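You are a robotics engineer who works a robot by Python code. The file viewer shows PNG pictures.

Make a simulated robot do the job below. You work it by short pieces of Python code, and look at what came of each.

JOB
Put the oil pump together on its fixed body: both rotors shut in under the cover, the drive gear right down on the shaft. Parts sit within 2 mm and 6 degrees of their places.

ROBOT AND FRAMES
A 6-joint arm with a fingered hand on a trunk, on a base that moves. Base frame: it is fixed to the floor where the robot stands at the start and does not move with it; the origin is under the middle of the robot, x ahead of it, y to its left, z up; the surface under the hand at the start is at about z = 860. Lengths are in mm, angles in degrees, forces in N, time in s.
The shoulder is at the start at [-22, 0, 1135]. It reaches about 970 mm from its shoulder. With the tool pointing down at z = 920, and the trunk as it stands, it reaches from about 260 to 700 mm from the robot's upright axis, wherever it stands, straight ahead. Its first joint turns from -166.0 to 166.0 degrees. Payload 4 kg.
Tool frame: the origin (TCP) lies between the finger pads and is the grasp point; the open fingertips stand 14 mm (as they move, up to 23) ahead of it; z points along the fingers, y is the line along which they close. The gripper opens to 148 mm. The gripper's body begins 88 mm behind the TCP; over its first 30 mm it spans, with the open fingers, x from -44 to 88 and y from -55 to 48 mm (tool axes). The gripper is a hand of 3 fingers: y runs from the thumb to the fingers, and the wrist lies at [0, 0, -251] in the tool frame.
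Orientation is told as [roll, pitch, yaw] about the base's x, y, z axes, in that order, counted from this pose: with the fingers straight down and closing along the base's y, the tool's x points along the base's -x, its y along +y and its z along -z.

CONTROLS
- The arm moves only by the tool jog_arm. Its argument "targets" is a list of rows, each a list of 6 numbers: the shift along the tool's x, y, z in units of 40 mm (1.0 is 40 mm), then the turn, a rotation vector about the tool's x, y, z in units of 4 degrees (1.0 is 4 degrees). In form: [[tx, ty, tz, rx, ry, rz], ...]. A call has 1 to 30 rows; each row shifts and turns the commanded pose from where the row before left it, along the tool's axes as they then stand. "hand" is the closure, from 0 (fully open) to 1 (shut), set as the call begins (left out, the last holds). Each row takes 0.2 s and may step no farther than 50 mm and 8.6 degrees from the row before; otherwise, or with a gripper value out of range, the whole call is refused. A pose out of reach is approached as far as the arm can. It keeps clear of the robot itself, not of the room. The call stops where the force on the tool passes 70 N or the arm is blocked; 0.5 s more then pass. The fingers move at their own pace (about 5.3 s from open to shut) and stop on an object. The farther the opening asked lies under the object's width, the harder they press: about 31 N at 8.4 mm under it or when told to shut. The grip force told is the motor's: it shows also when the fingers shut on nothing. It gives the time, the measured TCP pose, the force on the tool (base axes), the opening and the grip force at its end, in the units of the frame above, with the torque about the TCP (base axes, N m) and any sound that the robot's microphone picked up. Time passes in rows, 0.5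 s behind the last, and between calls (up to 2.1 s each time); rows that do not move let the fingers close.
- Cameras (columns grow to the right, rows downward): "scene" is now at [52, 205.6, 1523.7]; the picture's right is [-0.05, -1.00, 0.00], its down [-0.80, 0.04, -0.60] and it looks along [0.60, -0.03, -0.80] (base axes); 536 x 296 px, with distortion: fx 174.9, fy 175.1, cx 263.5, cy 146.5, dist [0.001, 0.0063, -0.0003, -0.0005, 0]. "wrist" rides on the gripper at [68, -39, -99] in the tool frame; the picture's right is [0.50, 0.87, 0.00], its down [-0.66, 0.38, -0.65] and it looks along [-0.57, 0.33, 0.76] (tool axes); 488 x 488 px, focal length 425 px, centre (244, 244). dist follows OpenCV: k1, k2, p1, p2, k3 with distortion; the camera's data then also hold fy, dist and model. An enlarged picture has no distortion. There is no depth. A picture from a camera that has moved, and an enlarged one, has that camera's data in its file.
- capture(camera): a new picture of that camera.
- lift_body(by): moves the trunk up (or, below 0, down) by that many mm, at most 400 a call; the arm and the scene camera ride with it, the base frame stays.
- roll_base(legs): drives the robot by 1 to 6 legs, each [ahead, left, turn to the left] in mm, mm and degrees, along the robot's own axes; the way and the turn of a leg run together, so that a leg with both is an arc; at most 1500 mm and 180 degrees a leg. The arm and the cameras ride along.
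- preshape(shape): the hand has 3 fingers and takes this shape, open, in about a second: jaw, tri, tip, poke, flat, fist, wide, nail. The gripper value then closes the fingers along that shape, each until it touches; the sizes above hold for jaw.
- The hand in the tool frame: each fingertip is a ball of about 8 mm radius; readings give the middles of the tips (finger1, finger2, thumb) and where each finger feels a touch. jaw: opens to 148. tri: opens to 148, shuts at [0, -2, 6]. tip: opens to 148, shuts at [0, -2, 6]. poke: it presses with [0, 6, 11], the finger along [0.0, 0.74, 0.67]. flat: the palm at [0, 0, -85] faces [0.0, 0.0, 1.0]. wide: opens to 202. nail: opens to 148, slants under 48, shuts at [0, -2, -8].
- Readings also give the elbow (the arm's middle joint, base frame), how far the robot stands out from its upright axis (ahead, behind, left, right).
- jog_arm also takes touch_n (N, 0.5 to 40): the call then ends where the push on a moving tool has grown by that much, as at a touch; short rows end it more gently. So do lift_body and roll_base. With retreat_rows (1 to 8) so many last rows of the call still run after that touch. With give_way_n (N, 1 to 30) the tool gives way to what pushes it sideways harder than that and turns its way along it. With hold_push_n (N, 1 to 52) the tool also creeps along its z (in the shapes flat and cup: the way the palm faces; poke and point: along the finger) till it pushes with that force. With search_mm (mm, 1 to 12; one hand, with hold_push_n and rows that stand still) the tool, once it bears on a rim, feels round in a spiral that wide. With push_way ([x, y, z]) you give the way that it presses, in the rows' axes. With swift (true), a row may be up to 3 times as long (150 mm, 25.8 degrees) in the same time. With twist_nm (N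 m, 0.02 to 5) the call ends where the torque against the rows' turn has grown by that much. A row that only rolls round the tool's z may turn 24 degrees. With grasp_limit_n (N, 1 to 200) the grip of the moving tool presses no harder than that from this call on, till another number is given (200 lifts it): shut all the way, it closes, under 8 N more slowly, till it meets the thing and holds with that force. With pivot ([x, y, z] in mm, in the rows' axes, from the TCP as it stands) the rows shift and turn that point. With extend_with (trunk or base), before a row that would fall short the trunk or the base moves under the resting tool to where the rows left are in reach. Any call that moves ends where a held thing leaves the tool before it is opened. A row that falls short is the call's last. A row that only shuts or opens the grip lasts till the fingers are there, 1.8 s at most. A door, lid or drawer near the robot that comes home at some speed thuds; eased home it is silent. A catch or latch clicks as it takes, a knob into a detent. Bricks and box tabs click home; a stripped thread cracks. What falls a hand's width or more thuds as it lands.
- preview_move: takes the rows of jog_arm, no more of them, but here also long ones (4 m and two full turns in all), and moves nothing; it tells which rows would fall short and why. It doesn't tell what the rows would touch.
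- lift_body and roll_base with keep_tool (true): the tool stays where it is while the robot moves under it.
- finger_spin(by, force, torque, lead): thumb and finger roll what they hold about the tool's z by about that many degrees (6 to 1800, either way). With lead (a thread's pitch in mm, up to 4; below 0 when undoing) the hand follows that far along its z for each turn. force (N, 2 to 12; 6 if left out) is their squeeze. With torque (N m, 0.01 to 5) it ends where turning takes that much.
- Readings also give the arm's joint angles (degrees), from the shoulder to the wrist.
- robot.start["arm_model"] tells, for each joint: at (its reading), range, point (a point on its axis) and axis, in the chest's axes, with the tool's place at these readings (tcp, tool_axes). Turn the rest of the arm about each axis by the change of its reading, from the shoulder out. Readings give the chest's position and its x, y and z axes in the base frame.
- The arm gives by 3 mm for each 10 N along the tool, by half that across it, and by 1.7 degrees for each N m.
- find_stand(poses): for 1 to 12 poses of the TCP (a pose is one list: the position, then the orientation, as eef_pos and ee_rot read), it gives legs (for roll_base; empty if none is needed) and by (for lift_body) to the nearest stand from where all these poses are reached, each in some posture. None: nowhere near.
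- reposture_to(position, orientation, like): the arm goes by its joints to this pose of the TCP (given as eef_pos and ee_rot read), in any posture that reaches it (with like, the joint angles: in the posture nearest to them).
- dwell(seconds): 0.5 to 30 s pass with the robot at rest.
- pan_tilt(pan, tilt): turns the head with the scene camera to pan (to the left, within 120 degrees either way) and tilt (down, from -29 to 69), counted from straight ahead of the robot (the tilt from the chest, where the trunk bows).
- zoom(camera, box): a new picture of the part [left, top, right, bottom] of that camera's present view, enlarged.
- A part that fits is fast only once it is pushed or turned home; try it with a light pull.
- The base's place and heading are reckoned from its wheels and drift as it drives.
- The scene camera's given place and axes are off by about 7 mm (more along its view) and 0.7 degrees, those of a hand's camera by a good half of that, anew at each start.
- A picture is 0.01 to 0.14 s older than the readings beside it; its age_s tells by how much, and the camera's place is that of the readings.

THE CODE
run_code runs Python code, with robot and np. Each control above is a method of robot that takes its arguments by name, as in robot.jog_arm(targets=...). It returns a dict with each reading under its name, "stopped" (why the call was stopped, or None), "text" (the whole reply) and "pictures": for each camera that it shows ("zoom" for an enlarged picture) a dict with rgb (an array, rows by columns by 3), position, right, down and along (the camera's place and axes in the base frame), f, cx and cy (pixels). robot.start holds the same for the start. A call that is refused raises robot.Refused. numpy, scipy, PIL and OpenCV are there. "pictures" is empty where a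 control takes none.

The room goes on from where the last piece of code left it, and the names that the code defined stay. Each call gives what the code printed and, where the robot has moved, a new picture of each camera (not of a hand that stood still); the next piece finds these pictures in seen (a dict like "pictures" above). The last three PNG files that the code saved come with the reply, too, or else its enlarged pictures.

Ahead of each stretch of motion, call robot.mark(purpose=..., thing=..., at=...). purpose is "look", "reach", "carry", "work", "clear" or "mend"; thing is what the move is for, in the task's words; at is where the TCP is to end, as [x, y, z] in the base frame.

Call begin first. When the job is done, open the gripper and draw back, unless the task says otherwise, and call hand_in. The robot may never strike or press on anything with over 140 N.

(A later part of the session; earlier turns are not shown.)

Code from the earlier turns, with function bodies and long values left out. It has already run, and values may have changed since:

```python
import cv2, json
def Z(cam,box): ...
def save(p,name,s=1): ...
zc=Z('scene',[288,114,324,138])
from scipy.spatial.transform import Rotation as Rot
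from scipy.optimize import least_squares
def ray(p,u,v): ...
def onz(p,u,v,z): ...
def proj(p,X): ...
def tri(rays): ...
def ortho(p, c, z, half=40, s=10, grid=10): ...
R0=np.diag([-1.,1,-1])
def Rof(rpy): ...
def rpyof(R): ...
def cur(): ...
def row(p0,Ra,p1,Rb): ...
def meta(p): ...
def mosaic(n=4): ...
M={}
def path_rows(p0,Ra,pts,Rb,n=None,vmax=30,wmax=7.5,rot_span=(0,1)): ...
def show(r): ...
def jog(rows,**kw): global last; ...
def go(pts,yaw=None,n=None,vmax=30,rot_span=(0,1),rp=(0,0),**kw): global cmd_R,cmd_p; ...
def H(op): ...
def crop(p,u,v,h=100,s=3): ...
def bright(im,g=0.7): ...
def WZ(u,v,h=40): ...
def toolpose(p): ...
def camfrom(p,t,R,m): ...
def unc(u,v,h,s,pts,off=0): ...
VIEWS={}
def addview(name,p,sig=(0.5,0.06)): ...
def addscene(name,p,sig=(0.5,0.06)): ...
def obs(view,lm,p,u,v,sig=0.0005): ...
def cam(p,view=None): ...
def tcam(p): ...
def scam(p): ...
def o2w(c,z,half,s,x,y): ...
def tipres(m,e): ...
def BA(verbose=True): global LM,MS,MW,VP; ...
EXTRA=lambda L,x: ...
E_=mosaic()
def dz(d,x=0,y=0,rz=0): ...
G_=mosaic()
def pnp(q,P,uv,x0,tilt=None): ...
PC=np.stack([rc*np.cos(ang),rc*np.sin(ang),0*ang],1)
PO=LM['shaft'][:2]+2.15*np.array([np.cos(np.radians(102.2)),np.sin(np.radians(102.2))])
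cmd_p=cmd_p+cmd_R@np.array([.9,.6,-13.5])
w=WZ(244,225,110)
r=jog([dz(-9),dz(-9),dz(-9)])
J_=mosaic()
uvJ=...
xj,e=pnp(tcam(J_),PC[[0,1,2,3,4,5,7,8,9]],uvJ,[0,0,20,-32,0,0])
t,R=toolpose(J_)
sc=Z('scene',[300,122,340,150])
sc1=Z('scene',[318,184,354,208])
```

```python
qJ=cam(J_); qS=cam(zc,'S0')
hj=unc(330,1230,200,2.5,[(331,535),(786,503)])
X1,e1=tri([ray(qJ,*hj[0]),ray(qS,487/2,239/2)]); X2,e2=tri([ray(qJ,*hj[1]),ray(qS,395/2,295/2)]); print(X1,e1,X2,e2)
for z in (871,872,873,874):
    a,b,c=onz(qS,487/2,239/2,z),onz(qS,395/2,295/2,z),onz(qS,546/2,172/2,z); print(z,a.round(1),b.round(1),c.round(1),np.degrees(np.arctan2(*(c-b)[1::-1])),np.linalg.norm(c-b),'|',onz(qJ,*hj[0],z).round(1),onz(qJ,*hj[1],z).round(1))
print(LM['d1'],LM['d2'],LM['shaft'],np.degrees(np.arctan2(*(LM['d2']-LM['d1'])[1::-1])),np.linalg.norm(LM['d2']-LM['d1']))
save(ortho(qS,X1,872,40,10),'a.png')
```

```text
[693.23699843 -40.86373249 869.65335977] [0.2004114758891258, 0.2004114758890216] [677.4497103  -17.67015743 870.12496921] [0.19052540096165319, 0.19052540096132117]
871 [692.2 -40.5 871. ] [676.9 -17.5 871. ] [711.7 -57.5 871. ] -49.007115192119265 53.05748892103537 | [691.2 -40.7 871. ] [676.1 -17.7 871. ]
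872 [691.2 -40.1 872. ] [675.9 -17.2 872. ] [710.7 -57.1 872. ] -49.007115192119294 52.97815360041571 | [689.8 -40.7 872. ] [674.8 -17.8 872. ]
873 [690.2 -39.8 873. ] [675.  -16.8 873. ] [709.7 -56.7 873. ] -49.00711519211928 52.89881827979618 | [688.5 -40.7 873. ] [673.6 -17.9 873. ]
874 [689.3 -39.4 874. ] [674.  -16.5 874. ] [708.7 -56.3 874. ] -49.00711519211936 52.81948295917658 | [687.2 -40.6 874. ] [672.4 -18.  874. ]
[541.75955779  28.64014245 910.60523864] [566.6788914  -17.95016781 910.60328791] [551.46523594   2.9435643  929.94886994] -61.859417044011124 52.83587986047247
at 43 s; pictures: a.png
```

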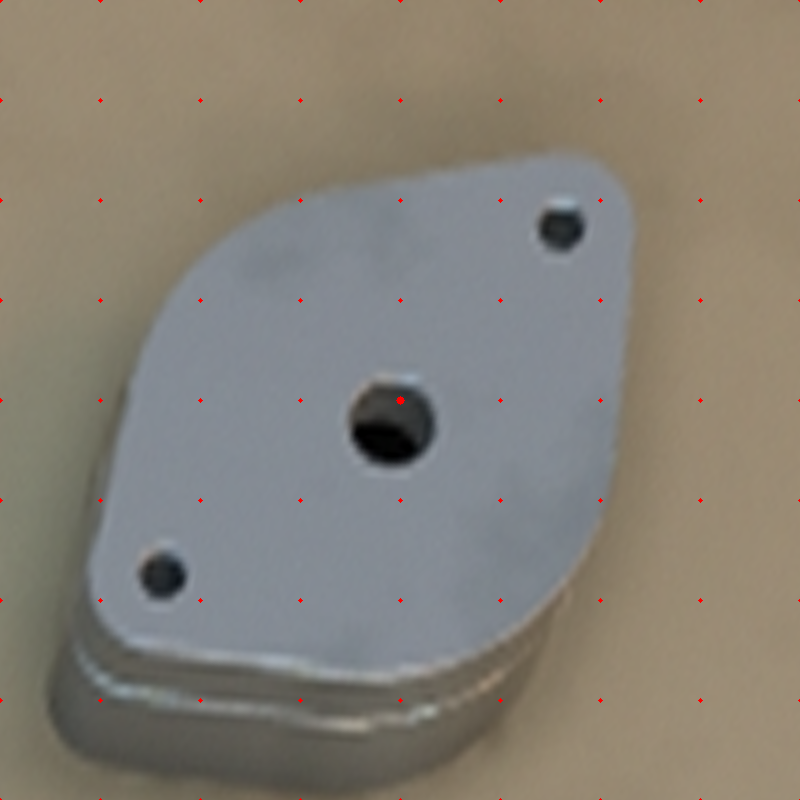

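```python
cmd_p=np.array([550.7,5.6,933.6]); cmd_R=Rof([0.1,-0.2,-3.0])
T=np.array([689.3,-38.7,902])
robot.mark(purpose='reach',thing='cover',at=[689.3,-38.7,875.5])
r=go([[cmd_p[0],cmd_p[1],955],[cmd_p[0]+3,cmd_p[1]-1,980],[T[0],T[1],965],T],yaw=10,vmax=26,hand=H(68))
K_=mosaic(); M['k']=K_; print(toolpose(K_)[0])
cK=np.array([690.,-39]); save(bright(ortho(cam(K_),cK,871.3,36,16,4),.85),'a.png')
```

```text
time: 45.6
eef_pos: [690.1, -38.0, 902.2]
ee_rot: [0.0, 0.1, 9.8]
contact_force: [-0.6, -0.2, 0.2]
torque: [0.01, 0.01, 0.02]
grip_width: 68.4
finger_force: 0.0
shape: jaw
fingertips: [[36.3, 21.0, 5.7], [-35.9, 21.1, 6.1], [0.1, -41.6, 5.2]]
joint angles: [8.6, 47.8, 0.0, 70.0, 1.2, 55.3, -109.0]
elbow: [385.0, 8.7, 1319.7]
joints allow a turn about the tool's z of: [280.0, -60.0]
trunk travel left (down, up): [-284.0, 33.0]
robot x, y, heading: [84.5, 52.3, 0.2]
stands out: [669.0, 271.0, 338.0, 260.0]
chest position: [33.6, 56.5, 1139.1]
chest axes: [[0.9925, 0.0005, -0.1223], [-0.0005, 1.0, 0.0], [0.1223, 0.0001, 0.9925]]
head pan, tilt: [-3.1, 52.8]
cmd [689.3 -38.7 902. ] [ 0.  0. 10.] rows 12
[689.90871972 -38.39795571 902.9415797 ]
at 46 s; pictures: scene, wrist, a.png
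```

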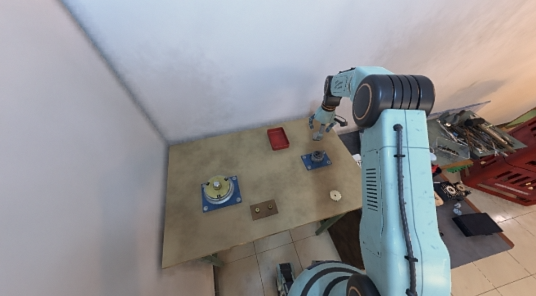

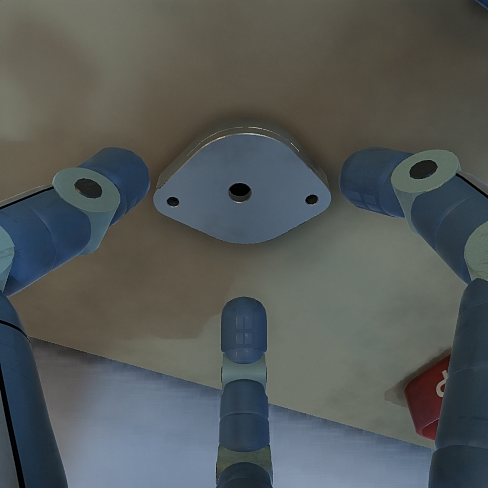

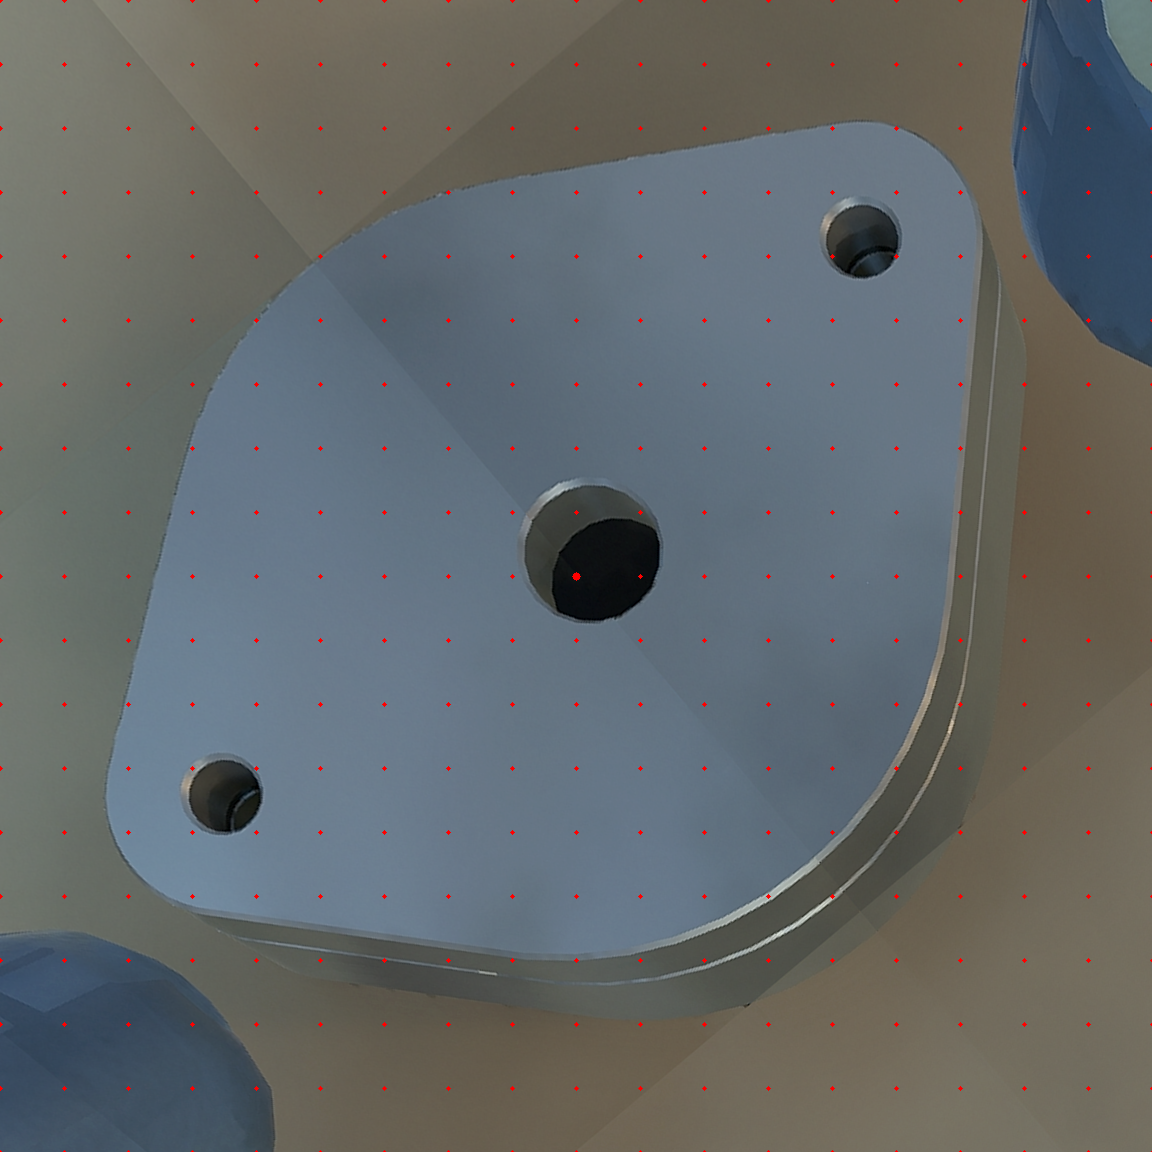

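```python
qK=cam(K_); HK=np.array([o2w(cK,871.3,36,16,*xy) for xy in [(591,550),(222,794),(861,237)]])
T=cmd_p+np.array([0.2,-0.1,-27.2])
r=go([T],vmax=12,hand=H(60))
r=jog([dz(0)],hand=1.0,grasp_limit_n=14); show(r)
w_c0=WZ(244,235,100); save(bright(w_c0['rgb']),'a.png',2); print(toolpose(w_c0)[0])
L_=mosaic(); save(bright(ortho(tcam(L_),[0,0],3.8,36,16,4),.85),'b.png')
```

```text
time: 46.7
eef_pos: [689.8, -37.4, 876.4]
ee_rot: [0.0, 0.1, 9.8]
contact_force: [0.4, -0.8, 0.1]
torque: [0.0, -0.02, -0.02]
grip_width: 58.9
finger_force: 0.1
shape: jaw
fingertips: [[32.1, 19.1, 5.8], [-32.9, 19.5, 6.2], [1.4, -37.9, 6.5]]
joint angles: [8.5, 50.3, 0.0, 70.1, 1.3, 52.7, -109.0]
elbow: [396.5, 8.8, 1307.6]
joints allow a turn about the tool's z of: [280.0, -60.0]
trunk travel left (down, up): [-284.0, 33.0]
robot x, y, heading: [84.5, 52.3, 0.2]
stands out: [667.0, 271.0, 338.0, 260.0]
chest position: [33.7, 56.5, 1139.1]
chest axes: [[0.9925, 0.0005, -0.1223], [-0.0005, 1.0, 0.0], [0.1223, 0.0001, 0.9925]]
head pan, tilt: [-3.1, 52.8]
cmd [689.5 -38.8 874.8] [ 0.  0. 10.] rows 4
time: 48.2
eef_pos: [689.8, -37.4, 876.6]
ee_rot: [0.0, 0.0, 9.8]
contact_force: [-0.5, 0.3, -0.6]
mean force: [-0.16, -0.03, 0.19]
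torque: [-0.03, -0.02, 0.02]
grip_width: 44.4
finger_force: 14.0
shape: jaw
fingertips: [[25.9, 13.8, 6.4], [-26.1, 14.4, 6.6], [0.0, -29.1, 5.8]]
touch: [[20.9, 12.8, 5.8], [-20.8, 12.7, 5.5], [-0.7, -24.4, 6.1]]
joint angles: [8.5, 50.2, 0.0, 70.2, 1.3, 52.7, -109.0]
elbow: [396.5, 8.8, 1307.6]
joints allow a turn about the tool's z of: [280.0, -60.0]
trunk travel left (down, up): [-284.0, 33.0]
robot x, y, heading: [84.5, 52.3, 0.2]
stands out: [663.0, 271.0, 338.0, 260.0]
chest position: [33.6, 56.5, 1139.1]
chest axes: [[0.9925, 0.0005, -0.1223], [-0.0005, 1.0, 0.0], [0.1223, 0.0001, 0.9925]]
head pan, tilt: [-3.1, 52.8]
[689.44501051 -37.75590291 876.33992069]
at 48 s; pictures: scene, wrist, a.png, b.png
```

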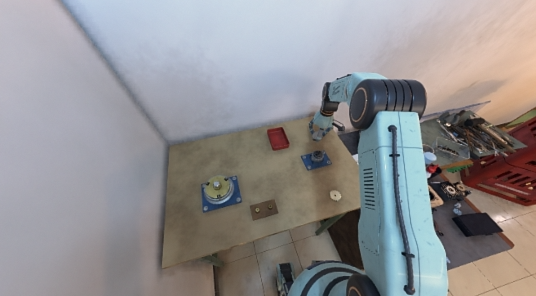

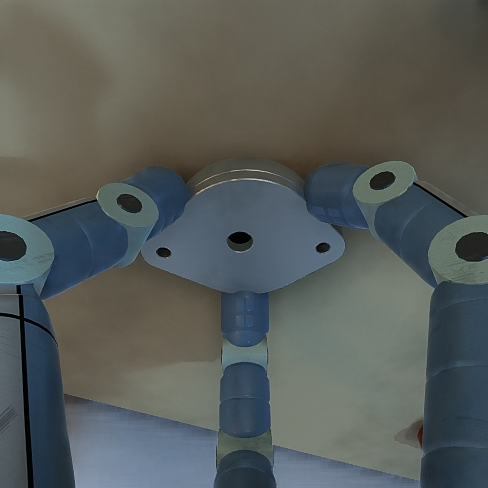

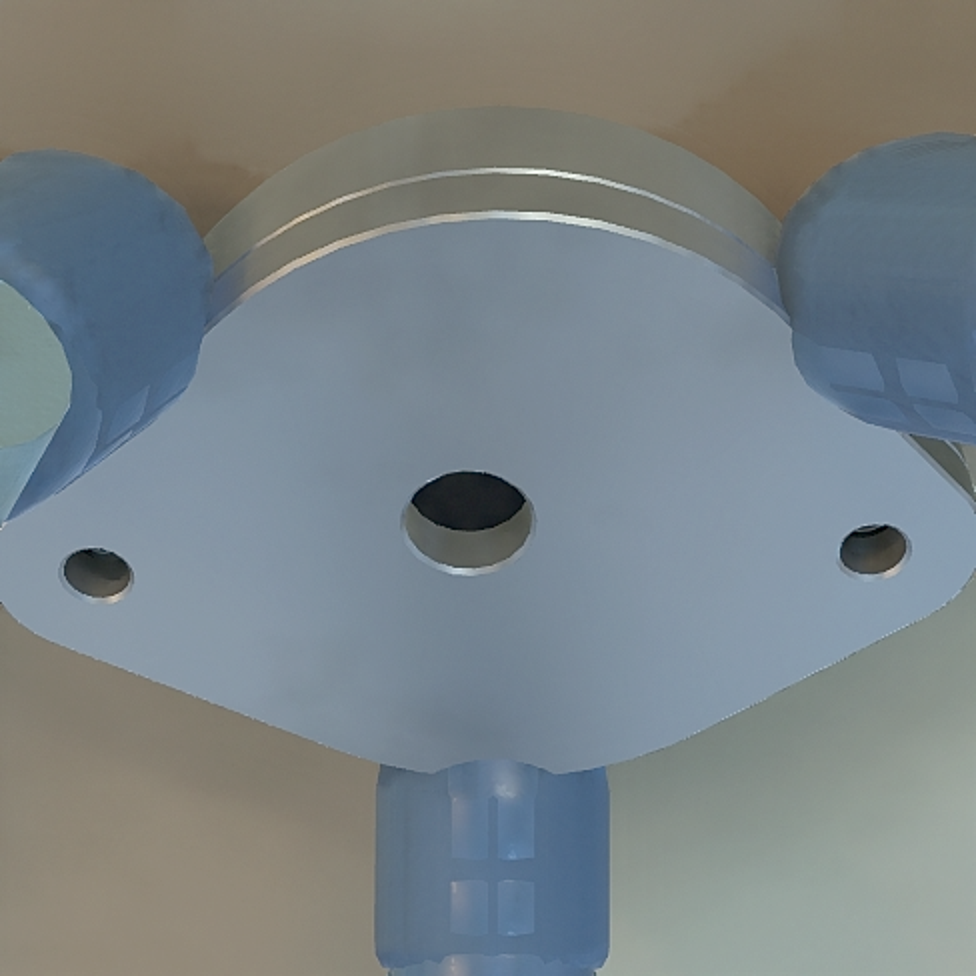

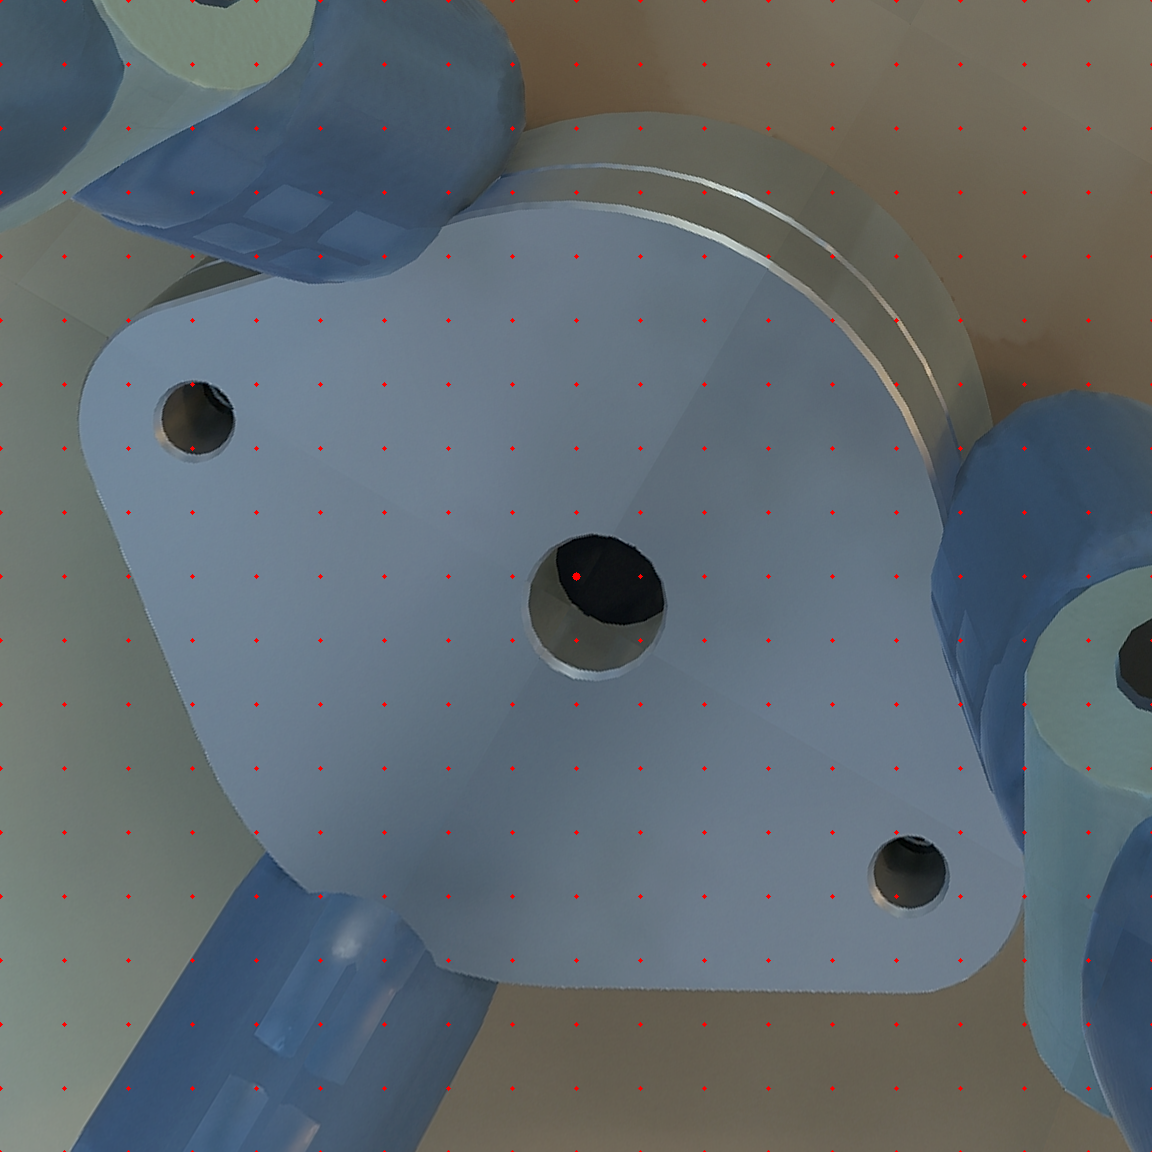

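```python
Rb=Rof([0,0,-4.3]); T=np.r_[LM['shaft'][:2],973]-Rb@np.array([-1.85,-1.25,0])-np.array([0.2,0.5,0])
robot.mark(purpose='carry',thing='cover',at=[float(T[0]),float(T[1]),920])
r=go([[cmd_p[0],cmd_p[1],930],[cmd_p[0]-5,cmd_p[1]+2,980],[T[0]+8,T[1]-2,985],T],yaw=-4.3,vmax=24,rot_span=(0.2,1))
N_=mosaic(); M['n']=N_; print(toolpose(N_)[0])
save(bright(crop(N_,970,740,440,1.6),.8),'a.png')
bl=[proj(cam(N_),LM[l]).round() for l in ('pb3','pb1','d2','d1')]; print(bl)
save(np.hstack([crop(N_,*b,60,3) for b in bl]),'b.png')
save(bright(ortho(tcam(N_),[0,0],3.8,36,16,4),.85),'c.png')
```

```text
time: 51.5
eef_pos: [550.6, 4.9, 973.8]
ee_rot: [0.1, 0.1, -4.2]
contact_force: [0.5, 1.0, -0.2]
torque: [-0.03, 0.0, 0.0]
grip_width: 45.0
finger_force: 13.9
shape: jaw
fingertips: [[25.3, 15.5, 5.0], [-27.5, 13.7, 5.7], [0.0, -29.1, 5.8]]
touch: [[18.9, 13.4, 5.7], [-21.8, 11.3, 6.4], [-0.8, -23.7, 4.9]]
joint angles: [6.2, 22.6, 0.0, 105.4, 1.2, 45.0, -92.8]
elbow: [282.8, 35.5, 1438.7]
joints allow a turn about the tool's z of: [260.0, -80.0]
trunk travel left (down, up): [-284.0, 33.0]
robot x, y, heading: [84.5, 52.3, 0.2]
stands out: [531.0, 271.0, 339.0, 260.0]
chest position: [33.5, 56.6, 1139.1]
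chest axes: [[0.9925, 0.0005, -0.1222], [-0.0005, 1.0, 0.0], [0.1222, 0.0001, 0.9925]]
head pan, tilt: [-3.1, 52.8]
cmd [549.51416685   3.82875636 973.        ] [ 0.   0.  -4.3] rows 14
[549.70654062   4.28547983 973.07647849]
[array([554., 584.]), array([1408.,  343.]), array([730., 657.]), array([1213.,  640.])]
at 51 s; pictures: scene, wrist, a.png, b.png, c.png
```

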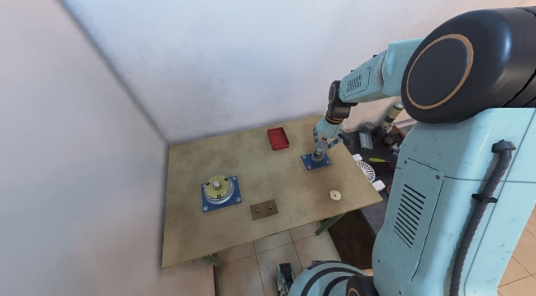

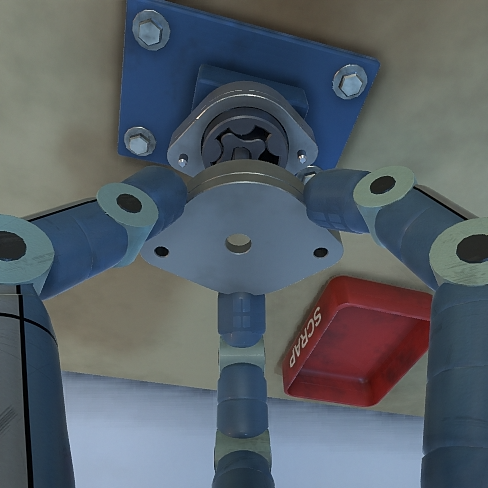

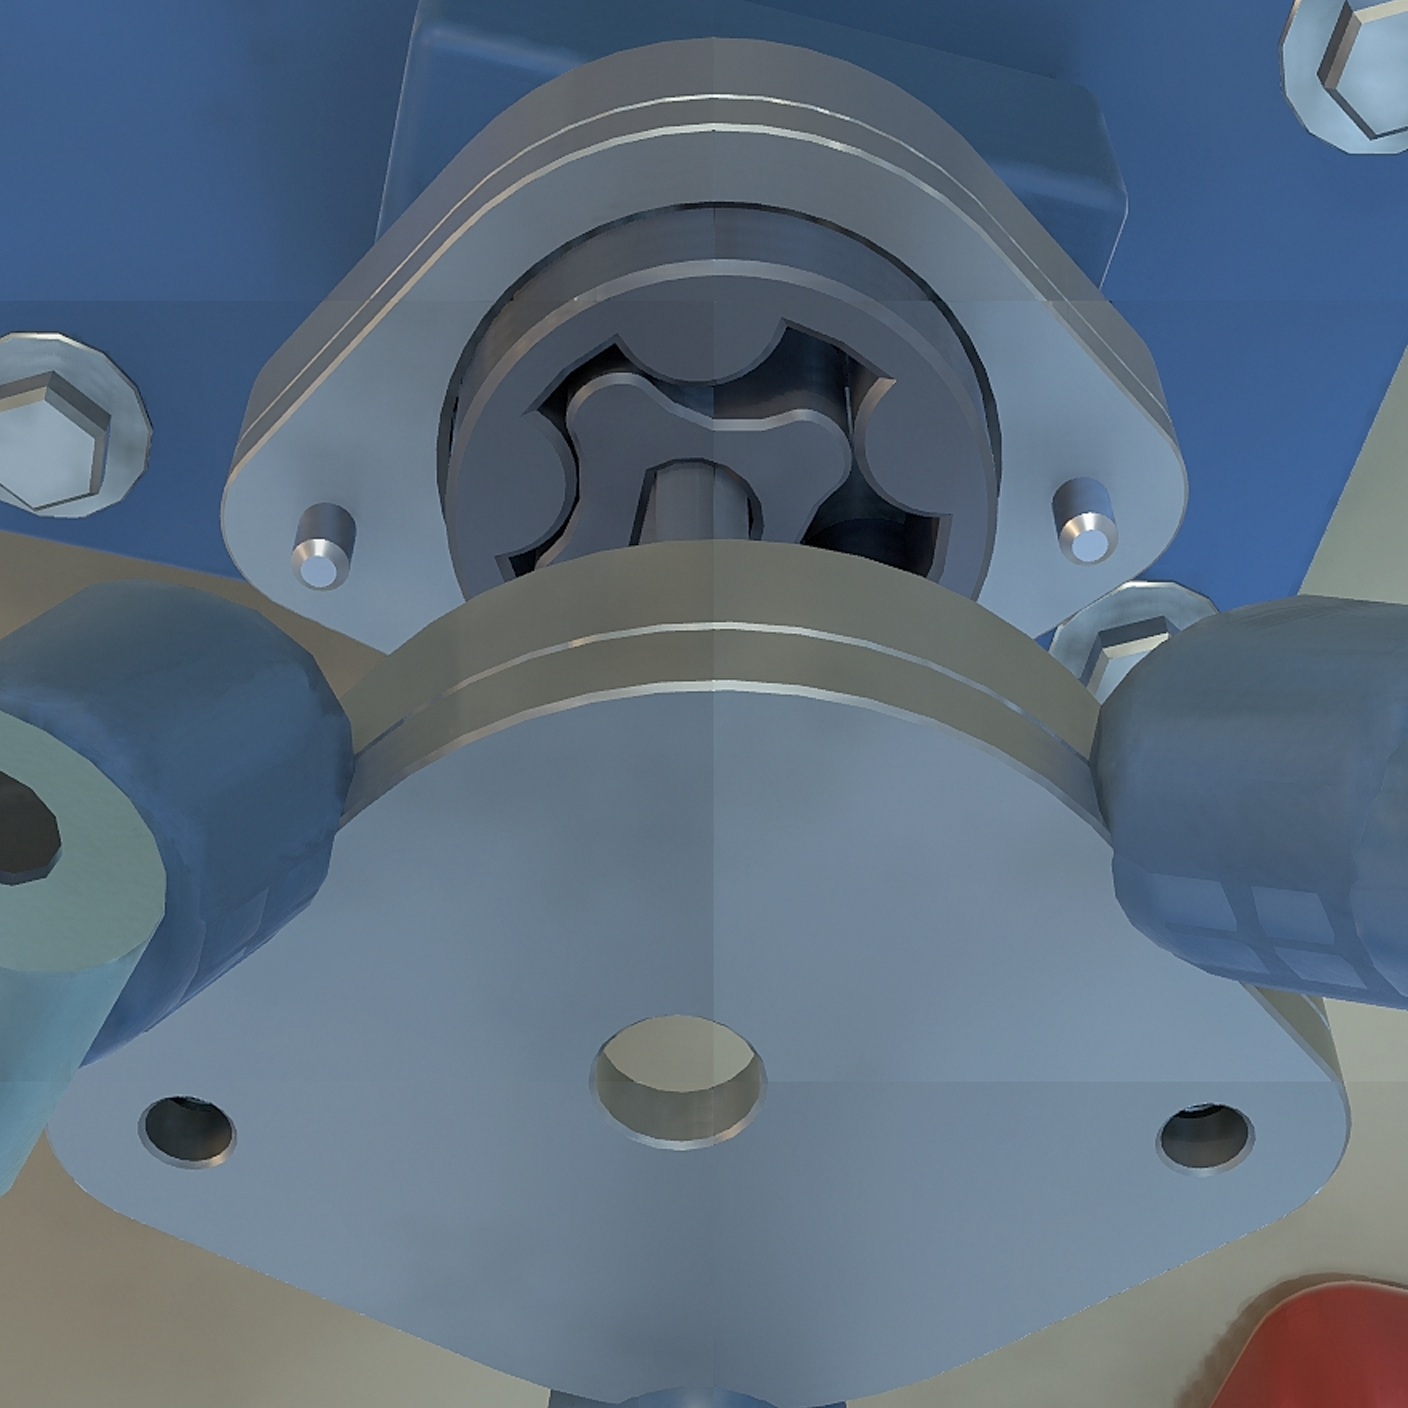

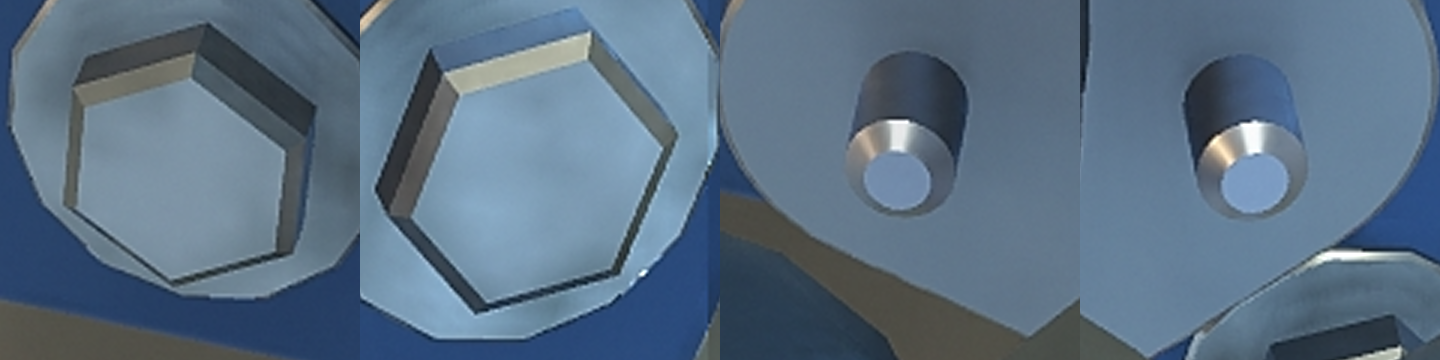

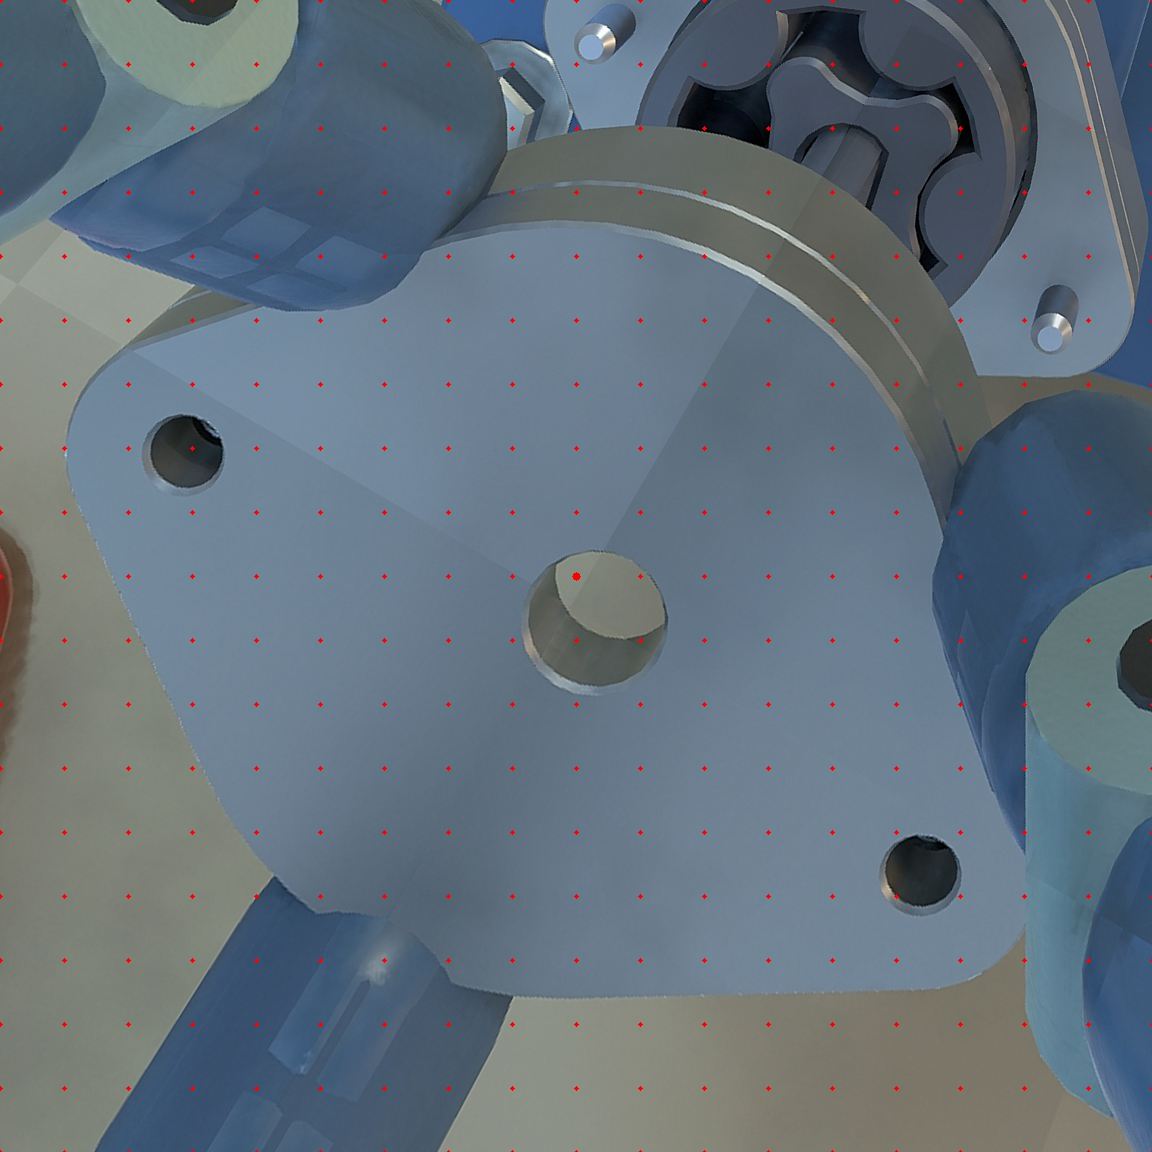

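```python
from scipy.ndimage import map_coordinates, gaussian_filter1d
# model in base-like axes (z up), origin = shaft axis on the cover's top, as placed
D1=(LM['d1']-LM['shaft'])[:2]; D2=(LM['d2']-LM['shaft'])[:2]; OC=2.15*np.array([np.cos(np.radians(102.2)),np.sin(np.radians(102.2))])
def covermodel(g):
    Rm,Re,rh,rd=g[:4]; oc=OC+g[4:6]; hc=g[6:8]
    P=[];N=[];ID=[]
    circ=[(oc,Rm),(D1,Re),(D2,Re)]
    def tang(D): 
        v=D-oc; a=np.arctan2(v[1],v[0]); b=np.arccos((Rm-Re)/np.linalg.norm(v)); return a-b,a+b
    a1,b1=tang(D1); a2,b2=tang(D2); a2+=2*np.pi; b2+=2*np.pi
    u=lambda a:np.array([np.cos(a),np.sin(a)])
    for c,r_,s,e,n in ((D1,Re,a1,b1,12),(oc,Rm,b1,a2,30),(D2,Re,a2,b2,12),(oc,Rm,b2,a1+2*np.pi,24)):
        for a in np.linspace(s,e,n): P.append(c+r_*u(a));N.append(u(a))
    for D,a in ((D1,a1),(D1,b1),(D2,a2),(D2,b2)):
        for t in np.linspace(.05,.95,14): P.append((oc+Rm*u(a))*t+(D+Re*u(a))*(1-t));N.append(u(a))
    for c,r_,n in ((hc,rh,36),(D1,rd,24),(D2,rd,24)):
        for a in np.linspace(0,2*np.pi,n,endpoint=False): P.append(c+r_*u(a));N.append(-u(a))
    P=np.array(P);N=np.array(N); return np.c_[P,0*P[:,0]],np.c_[N,0*P[:,0]]
def xf(x): return Rot.from_euler('zxy',x[3:6],degrees=True).as_matrix()@R0, np.array(x[:3])   # model -> tool
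def edgefit(q,model,x0,g0,freeg=False,span=(0.8,0.5,0.3),draw=None,thr=0.35):
    im=q['rgb'].astype(float); x=np.array(x0,float); g=np.array(g0,float)
    for sp in span:
        P,N=model(g); R,t=xf(x); s=np.arange(-sp,sp+1e-6,0.02)
        X=(P[:,None]+N[:,None]*s[None,:,None])@R.T+t; uv=proj(q,X)
        pr=np.stack([map_coordinates(im[...,c],[uv[...,1]-.5,uv[...,0]-.5],order=1) for c in range(3)],-1)
        gr=np.linalg.norm(gaussian_filter1d(pr,2.5,axis=1,order=1),axis=2)
        ok=[];U=[]
        for i in range(len(P)):
            gi=gr[i]; pk=np.where((gi[1:-1]>gi[:-2])&(gi[1:-1]>=gi[2:])&(gi[1:-1]>max(1.2,thr*gi.max())))[0]
            if len(pk): ok.append(i);U.append(uv[i,pk[0]+1])
        ok=np.array(ok);U=np.array(U)
        Dr=q['along']+np.outer((U[:,0]-q['cx'])/q['f'],q['right'])+np.outer((U[:,1]-q['cy'])/q['f'],q['down'])
        def f(y):
            xx=y[:6].copy(); gg=y[6:] if freeg else g
            R,t=xf(xx); o=R.T@(q['position']-t); d=Dr@R; Y=o-d*(o[2]/d[:,2:3]); P,N=model(gg)
            e=((Y-P[ok])*N[ok]).sum(1)
            return np.r_[e,(xx[4:6]-np.array(x0[4:6]))*10] if freeg else e
        sol=least_squares(f,np.r_[x,g] if freeg else x,loss='cauchy',f_scale=0.05); x=sol.x[:6]
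        if freeg: g=sol.x[6:]
    if draw:
        I=q['rgb'].copy(); P,N=model(g); R,t=xf(x); uv=proj(q,P@R.T+t)
        for a,b in uv: cv2.circle(I,(int(a),int(b)),1,(255,255,0),-1)
        c=uv.mean(0); h=np.abs(uv-c).max()+20; save(crop(dict(rgb=I),c[0],c[1],h,500/h),draw)
    return x,g,(len(ok),int((np.abs(sol.fun)<0.08).sum()),float(np.median(np.abs(sol.fun))))
xL,gC,st=edgefit(tcam(L_),covermodel,[-1.9,-1.2,3.7,-4.4,0,0],[23.2,7.2,4.55,2.55,0,0,0,0],True,span=(1.0,.6,.3,.3),draw='a.png'); print(xL.round(2),gC.round(2),st)
xN,_,st=edgefit(tcam(N_),covermodel,[-2.85,-1.2,3.6,-1.6,0,0],gC,draw='b.png'); print(xN.round(2),st)
addview('N',N_)
for i,(l,xy) in enumerate(zip(('pb3','pb1','d2','d1'),[(181.3,179),(537.7,179.8),(896.5,181.5),(1254,183)])): obs('N',l,N_,*unc(*bl[i],60,3,[xy],360*i)[0],.0003)
del VIEWS['J']
BA(False); t,R=VP['N'][2:]; print('shaft in tool',R.T@(LM['shaft']-t),rpyof(R),t)
```

```text
code49:10: RuntimeWarning: invalid value encountered in arccos
  v=D-oc; a=np.arctan2(v[1],v[0]); b=np.arccos((Rm-Re)/np.linalg.norm(v)); return a-b,a+b
[-1.87 -1.17  3.57 -4.41  0.   -0.  ] [24.23  7.22  4.54  2.56 -0.08  0.   -0.05 -0.05] (191, 176, 0.022148181027173787)
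[-2.7  -1.25  3.39 -2.19 -0.31  0.85] (184, 170, 0.021221613276905964)
wrist [ 8.02 -6.15 -3.36  0.2   0.5  -0.3 ] [0.43 0.31 0.76 0.08 0.07 0.07] 
scene [ -2.41  -3.62 -17.48   0.08  -0.15   0.5 ] [1.93 2.57 1.28 0.19 0.14 0.08] cost 44.0865690689021 tip [0.58 1.4  0.38]
W0 [ 0.12  0.7   0.79  0.01 -0.01  0.04]
A [-0.02 -0.48  0.07 -0.01 -0.01 -0.  ]
B [ 0.5  -0.13  0.15  0.03 -0.    0.02]
S0 [ 0.48  0.25  0.04  0.02 -0.04  0.  ]
S1 [-0.12  0.06  0.05  0.01  0.02  0.  ]
C [ 0.42  0.06  0.03 -0.   -0.   -0.  ]
D [ 0.17 -0.06  0.4  -0.03  0.01 -0.  ]
S2 [ 0.01 -0.09  0.02 -0.02 -0.01 -0.01]
E [-0.3   0.04 -0.34  0.    0.   -0.01]
F [-0.57 -0.26 -0.39 -0.    0.    0.  ]
G [ 0.15  0.12 -0.01  0.   -0.    0.  ]
H [-0.34  0.67 -0.3   0.1   0.04  0.03]
N [-0.17  0.05  0.11 -0.01 -0.04 -0.02]
big [(('S1', 'cb1'), np.float64(-2.8))]
shaft in tool [-2.13504028 -1.31762084 43.22913367] [ 0.05822377  0.12735495 -4.23266548] [549.53833493   4.33107086 973.18653429]
at 51 s; pictures: a.png, b.png
```

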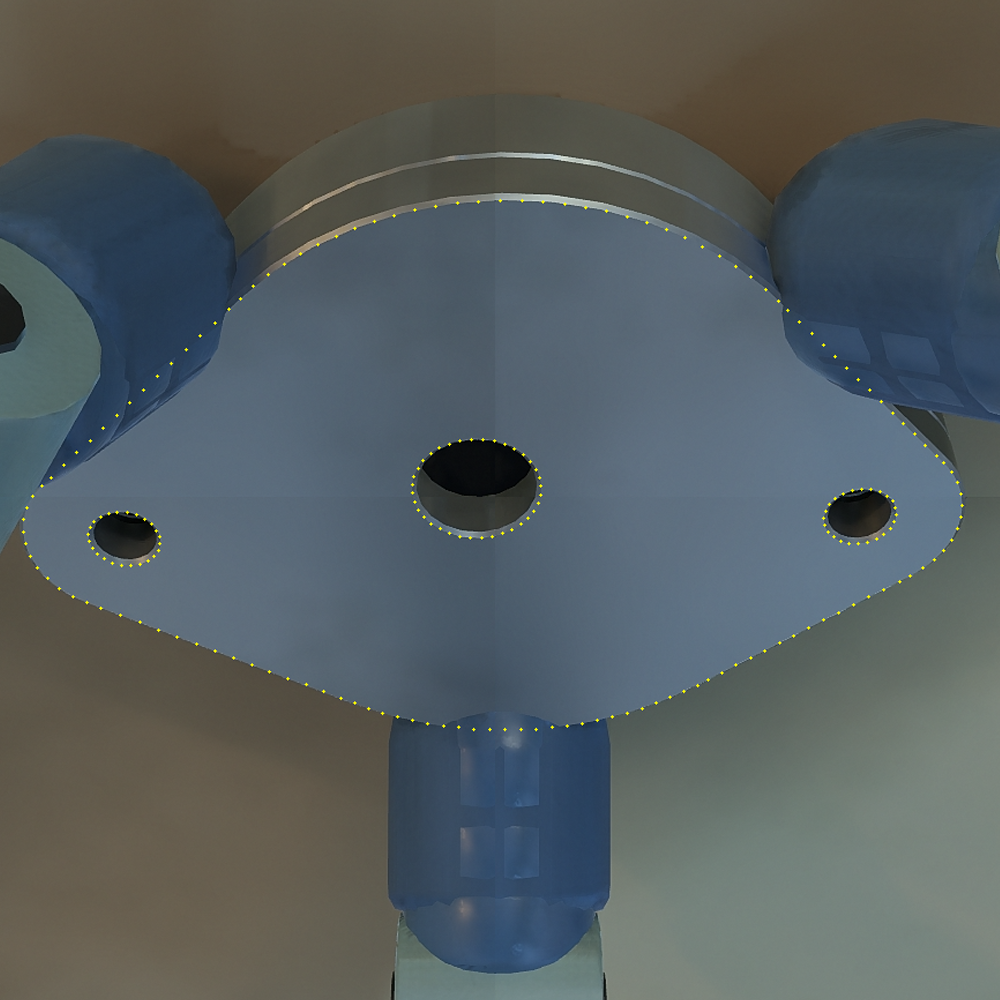

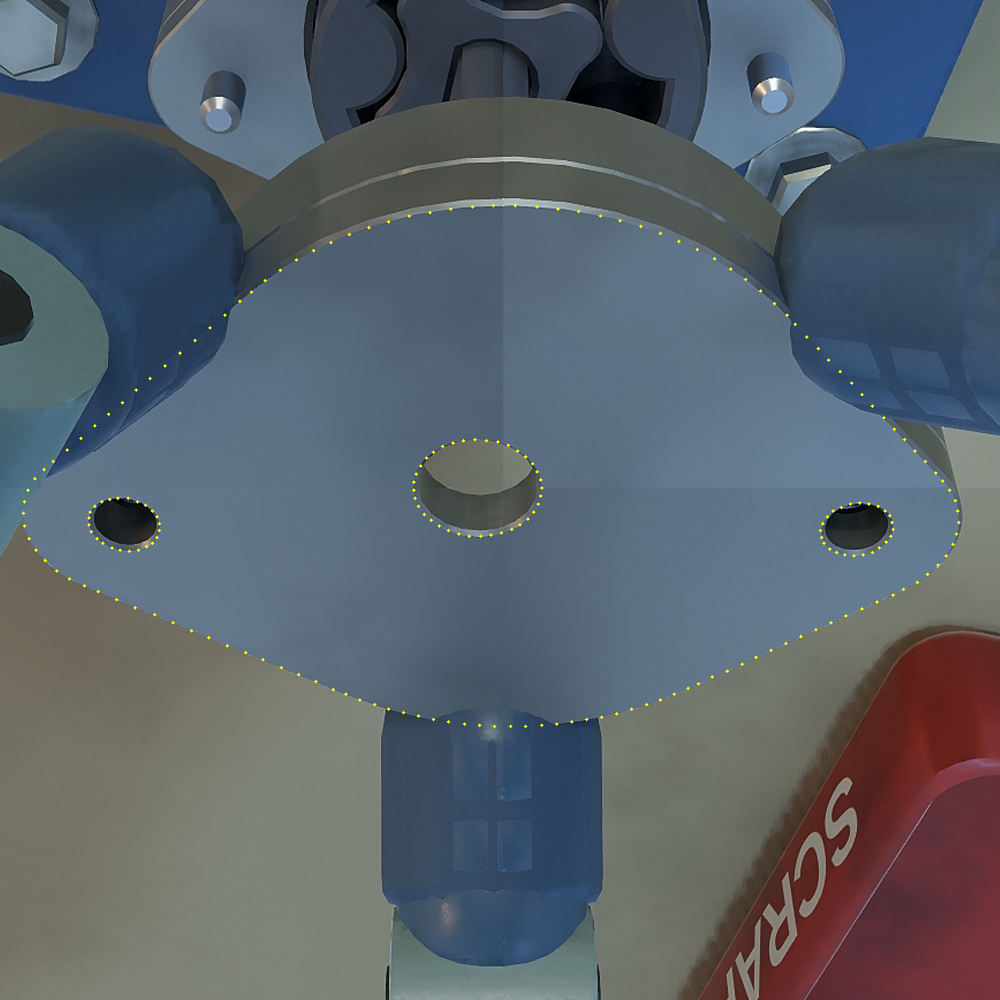

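```python
def delta(view,x,ztop,yaw=0):
    t,R=VP[view][2:]; Rm,tm=xf(x); Rd=Rot.from_euler('z',yaw,degrees=True).as_matrix()@Rm.T
    td=np.r_[LM['shaft'][:2],ztop]-Rd@tm
    return td-t,Rd@R.T
dp,dR=delta('N',xN,937); print(dp,Rot.from_matrix(dR).as_rotvec(degrees=True))
assert -40<dp[2]<-25 and np.abs(dp[:2]).max()<2
e=rpyof(dR@cmd_R)
r=go([cmd_p+dp],yaw=e[2],rp=e[:2],vmax=12)
def look(name):
    global bl
    P=mosaic(); M[name]=P; print(toolpose(P)[0])
    bl=[proj(cam(P),LM[l]).round() for l in ('pb3','pb1','pb4')]
    save(np.hstack([crop(P,*b,75,3) for b in bl]),'b.png'); return P
LM['pb4']=LM['pb1']+LM['pb3']-LM['pb2']
O_=look('O')
xO,_,st=edgefit(tcam(O_),covermodel,xN,gC,draw='a.png'); print(xO.round(2),st)
b4={v:proj(cam(P,v),LM['pb4']).round() for v,P in (('N',N_),('G',G_),('E',E_))}
save(np.hstack([crop(P,*b4[v],75,3) for v,P in (('N',N_),('G',G_),('E',E_))]),'c.png')
```

```text
[ -0.75678472  -0.04549952 -32.84123518] [-0.42165215 -0.95977275  2.04940168]
time: 52.8
eef_pos: [549.5, 5.3, 940.4]
ee_rot: [-0.5, -1.2, -2.4]
contact_force: [0.0, 0.6, -0.4]
torque: [0.01, 0.0, -0.01]
grip_width: 45.0
finger_force: 14.0
shape: jaw
fingertips: [[25.3, 15.5, 5.0], [-27.2, 15.1, 6.3], [-0.2, -28.1, 5.1]]
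touch: [[19.9, 13.2, 5.1], [-21.8, 13.9, 5.1], [-1.2, -23.8, 5.2]]
joint angles: [6.0, 25.2, 0.0, 107.8, 0.7, 38.7, -94.1]
elbow: [295.4, 35.2, 1430.9]
joints allow a turn about the tool's z of: [260.0, -70.0]
trunk travel left (down, up): [-284.0, 33.0]
robot x, y, heading: [84.5, 52.3, 0.2]
stands out: [529.0, 271.0, 338.0, 260.0]
chest position: [33.7, 56.5, 1139.1]
chest axes: [[0.9925, 0.0005, -0.1224], [-0.0005, 1.0, 0.0], [0.1224, 0.0001, 0.9925]]
head pan, tilt: [-3.1, 52.8]
cmd [548.75738213   3.78325684 940.15876482] [-0.37 -0.98 -2.25] rows 4
[549.20385381   5.05845988 940.67838959]
[-2.54 -1.13  3.39 -2.77 -0.3   0.83] (192, 175, 0.020723592336670812)
at 53 s; pictures: scene, wrist, b.png, a.png, c.png
```

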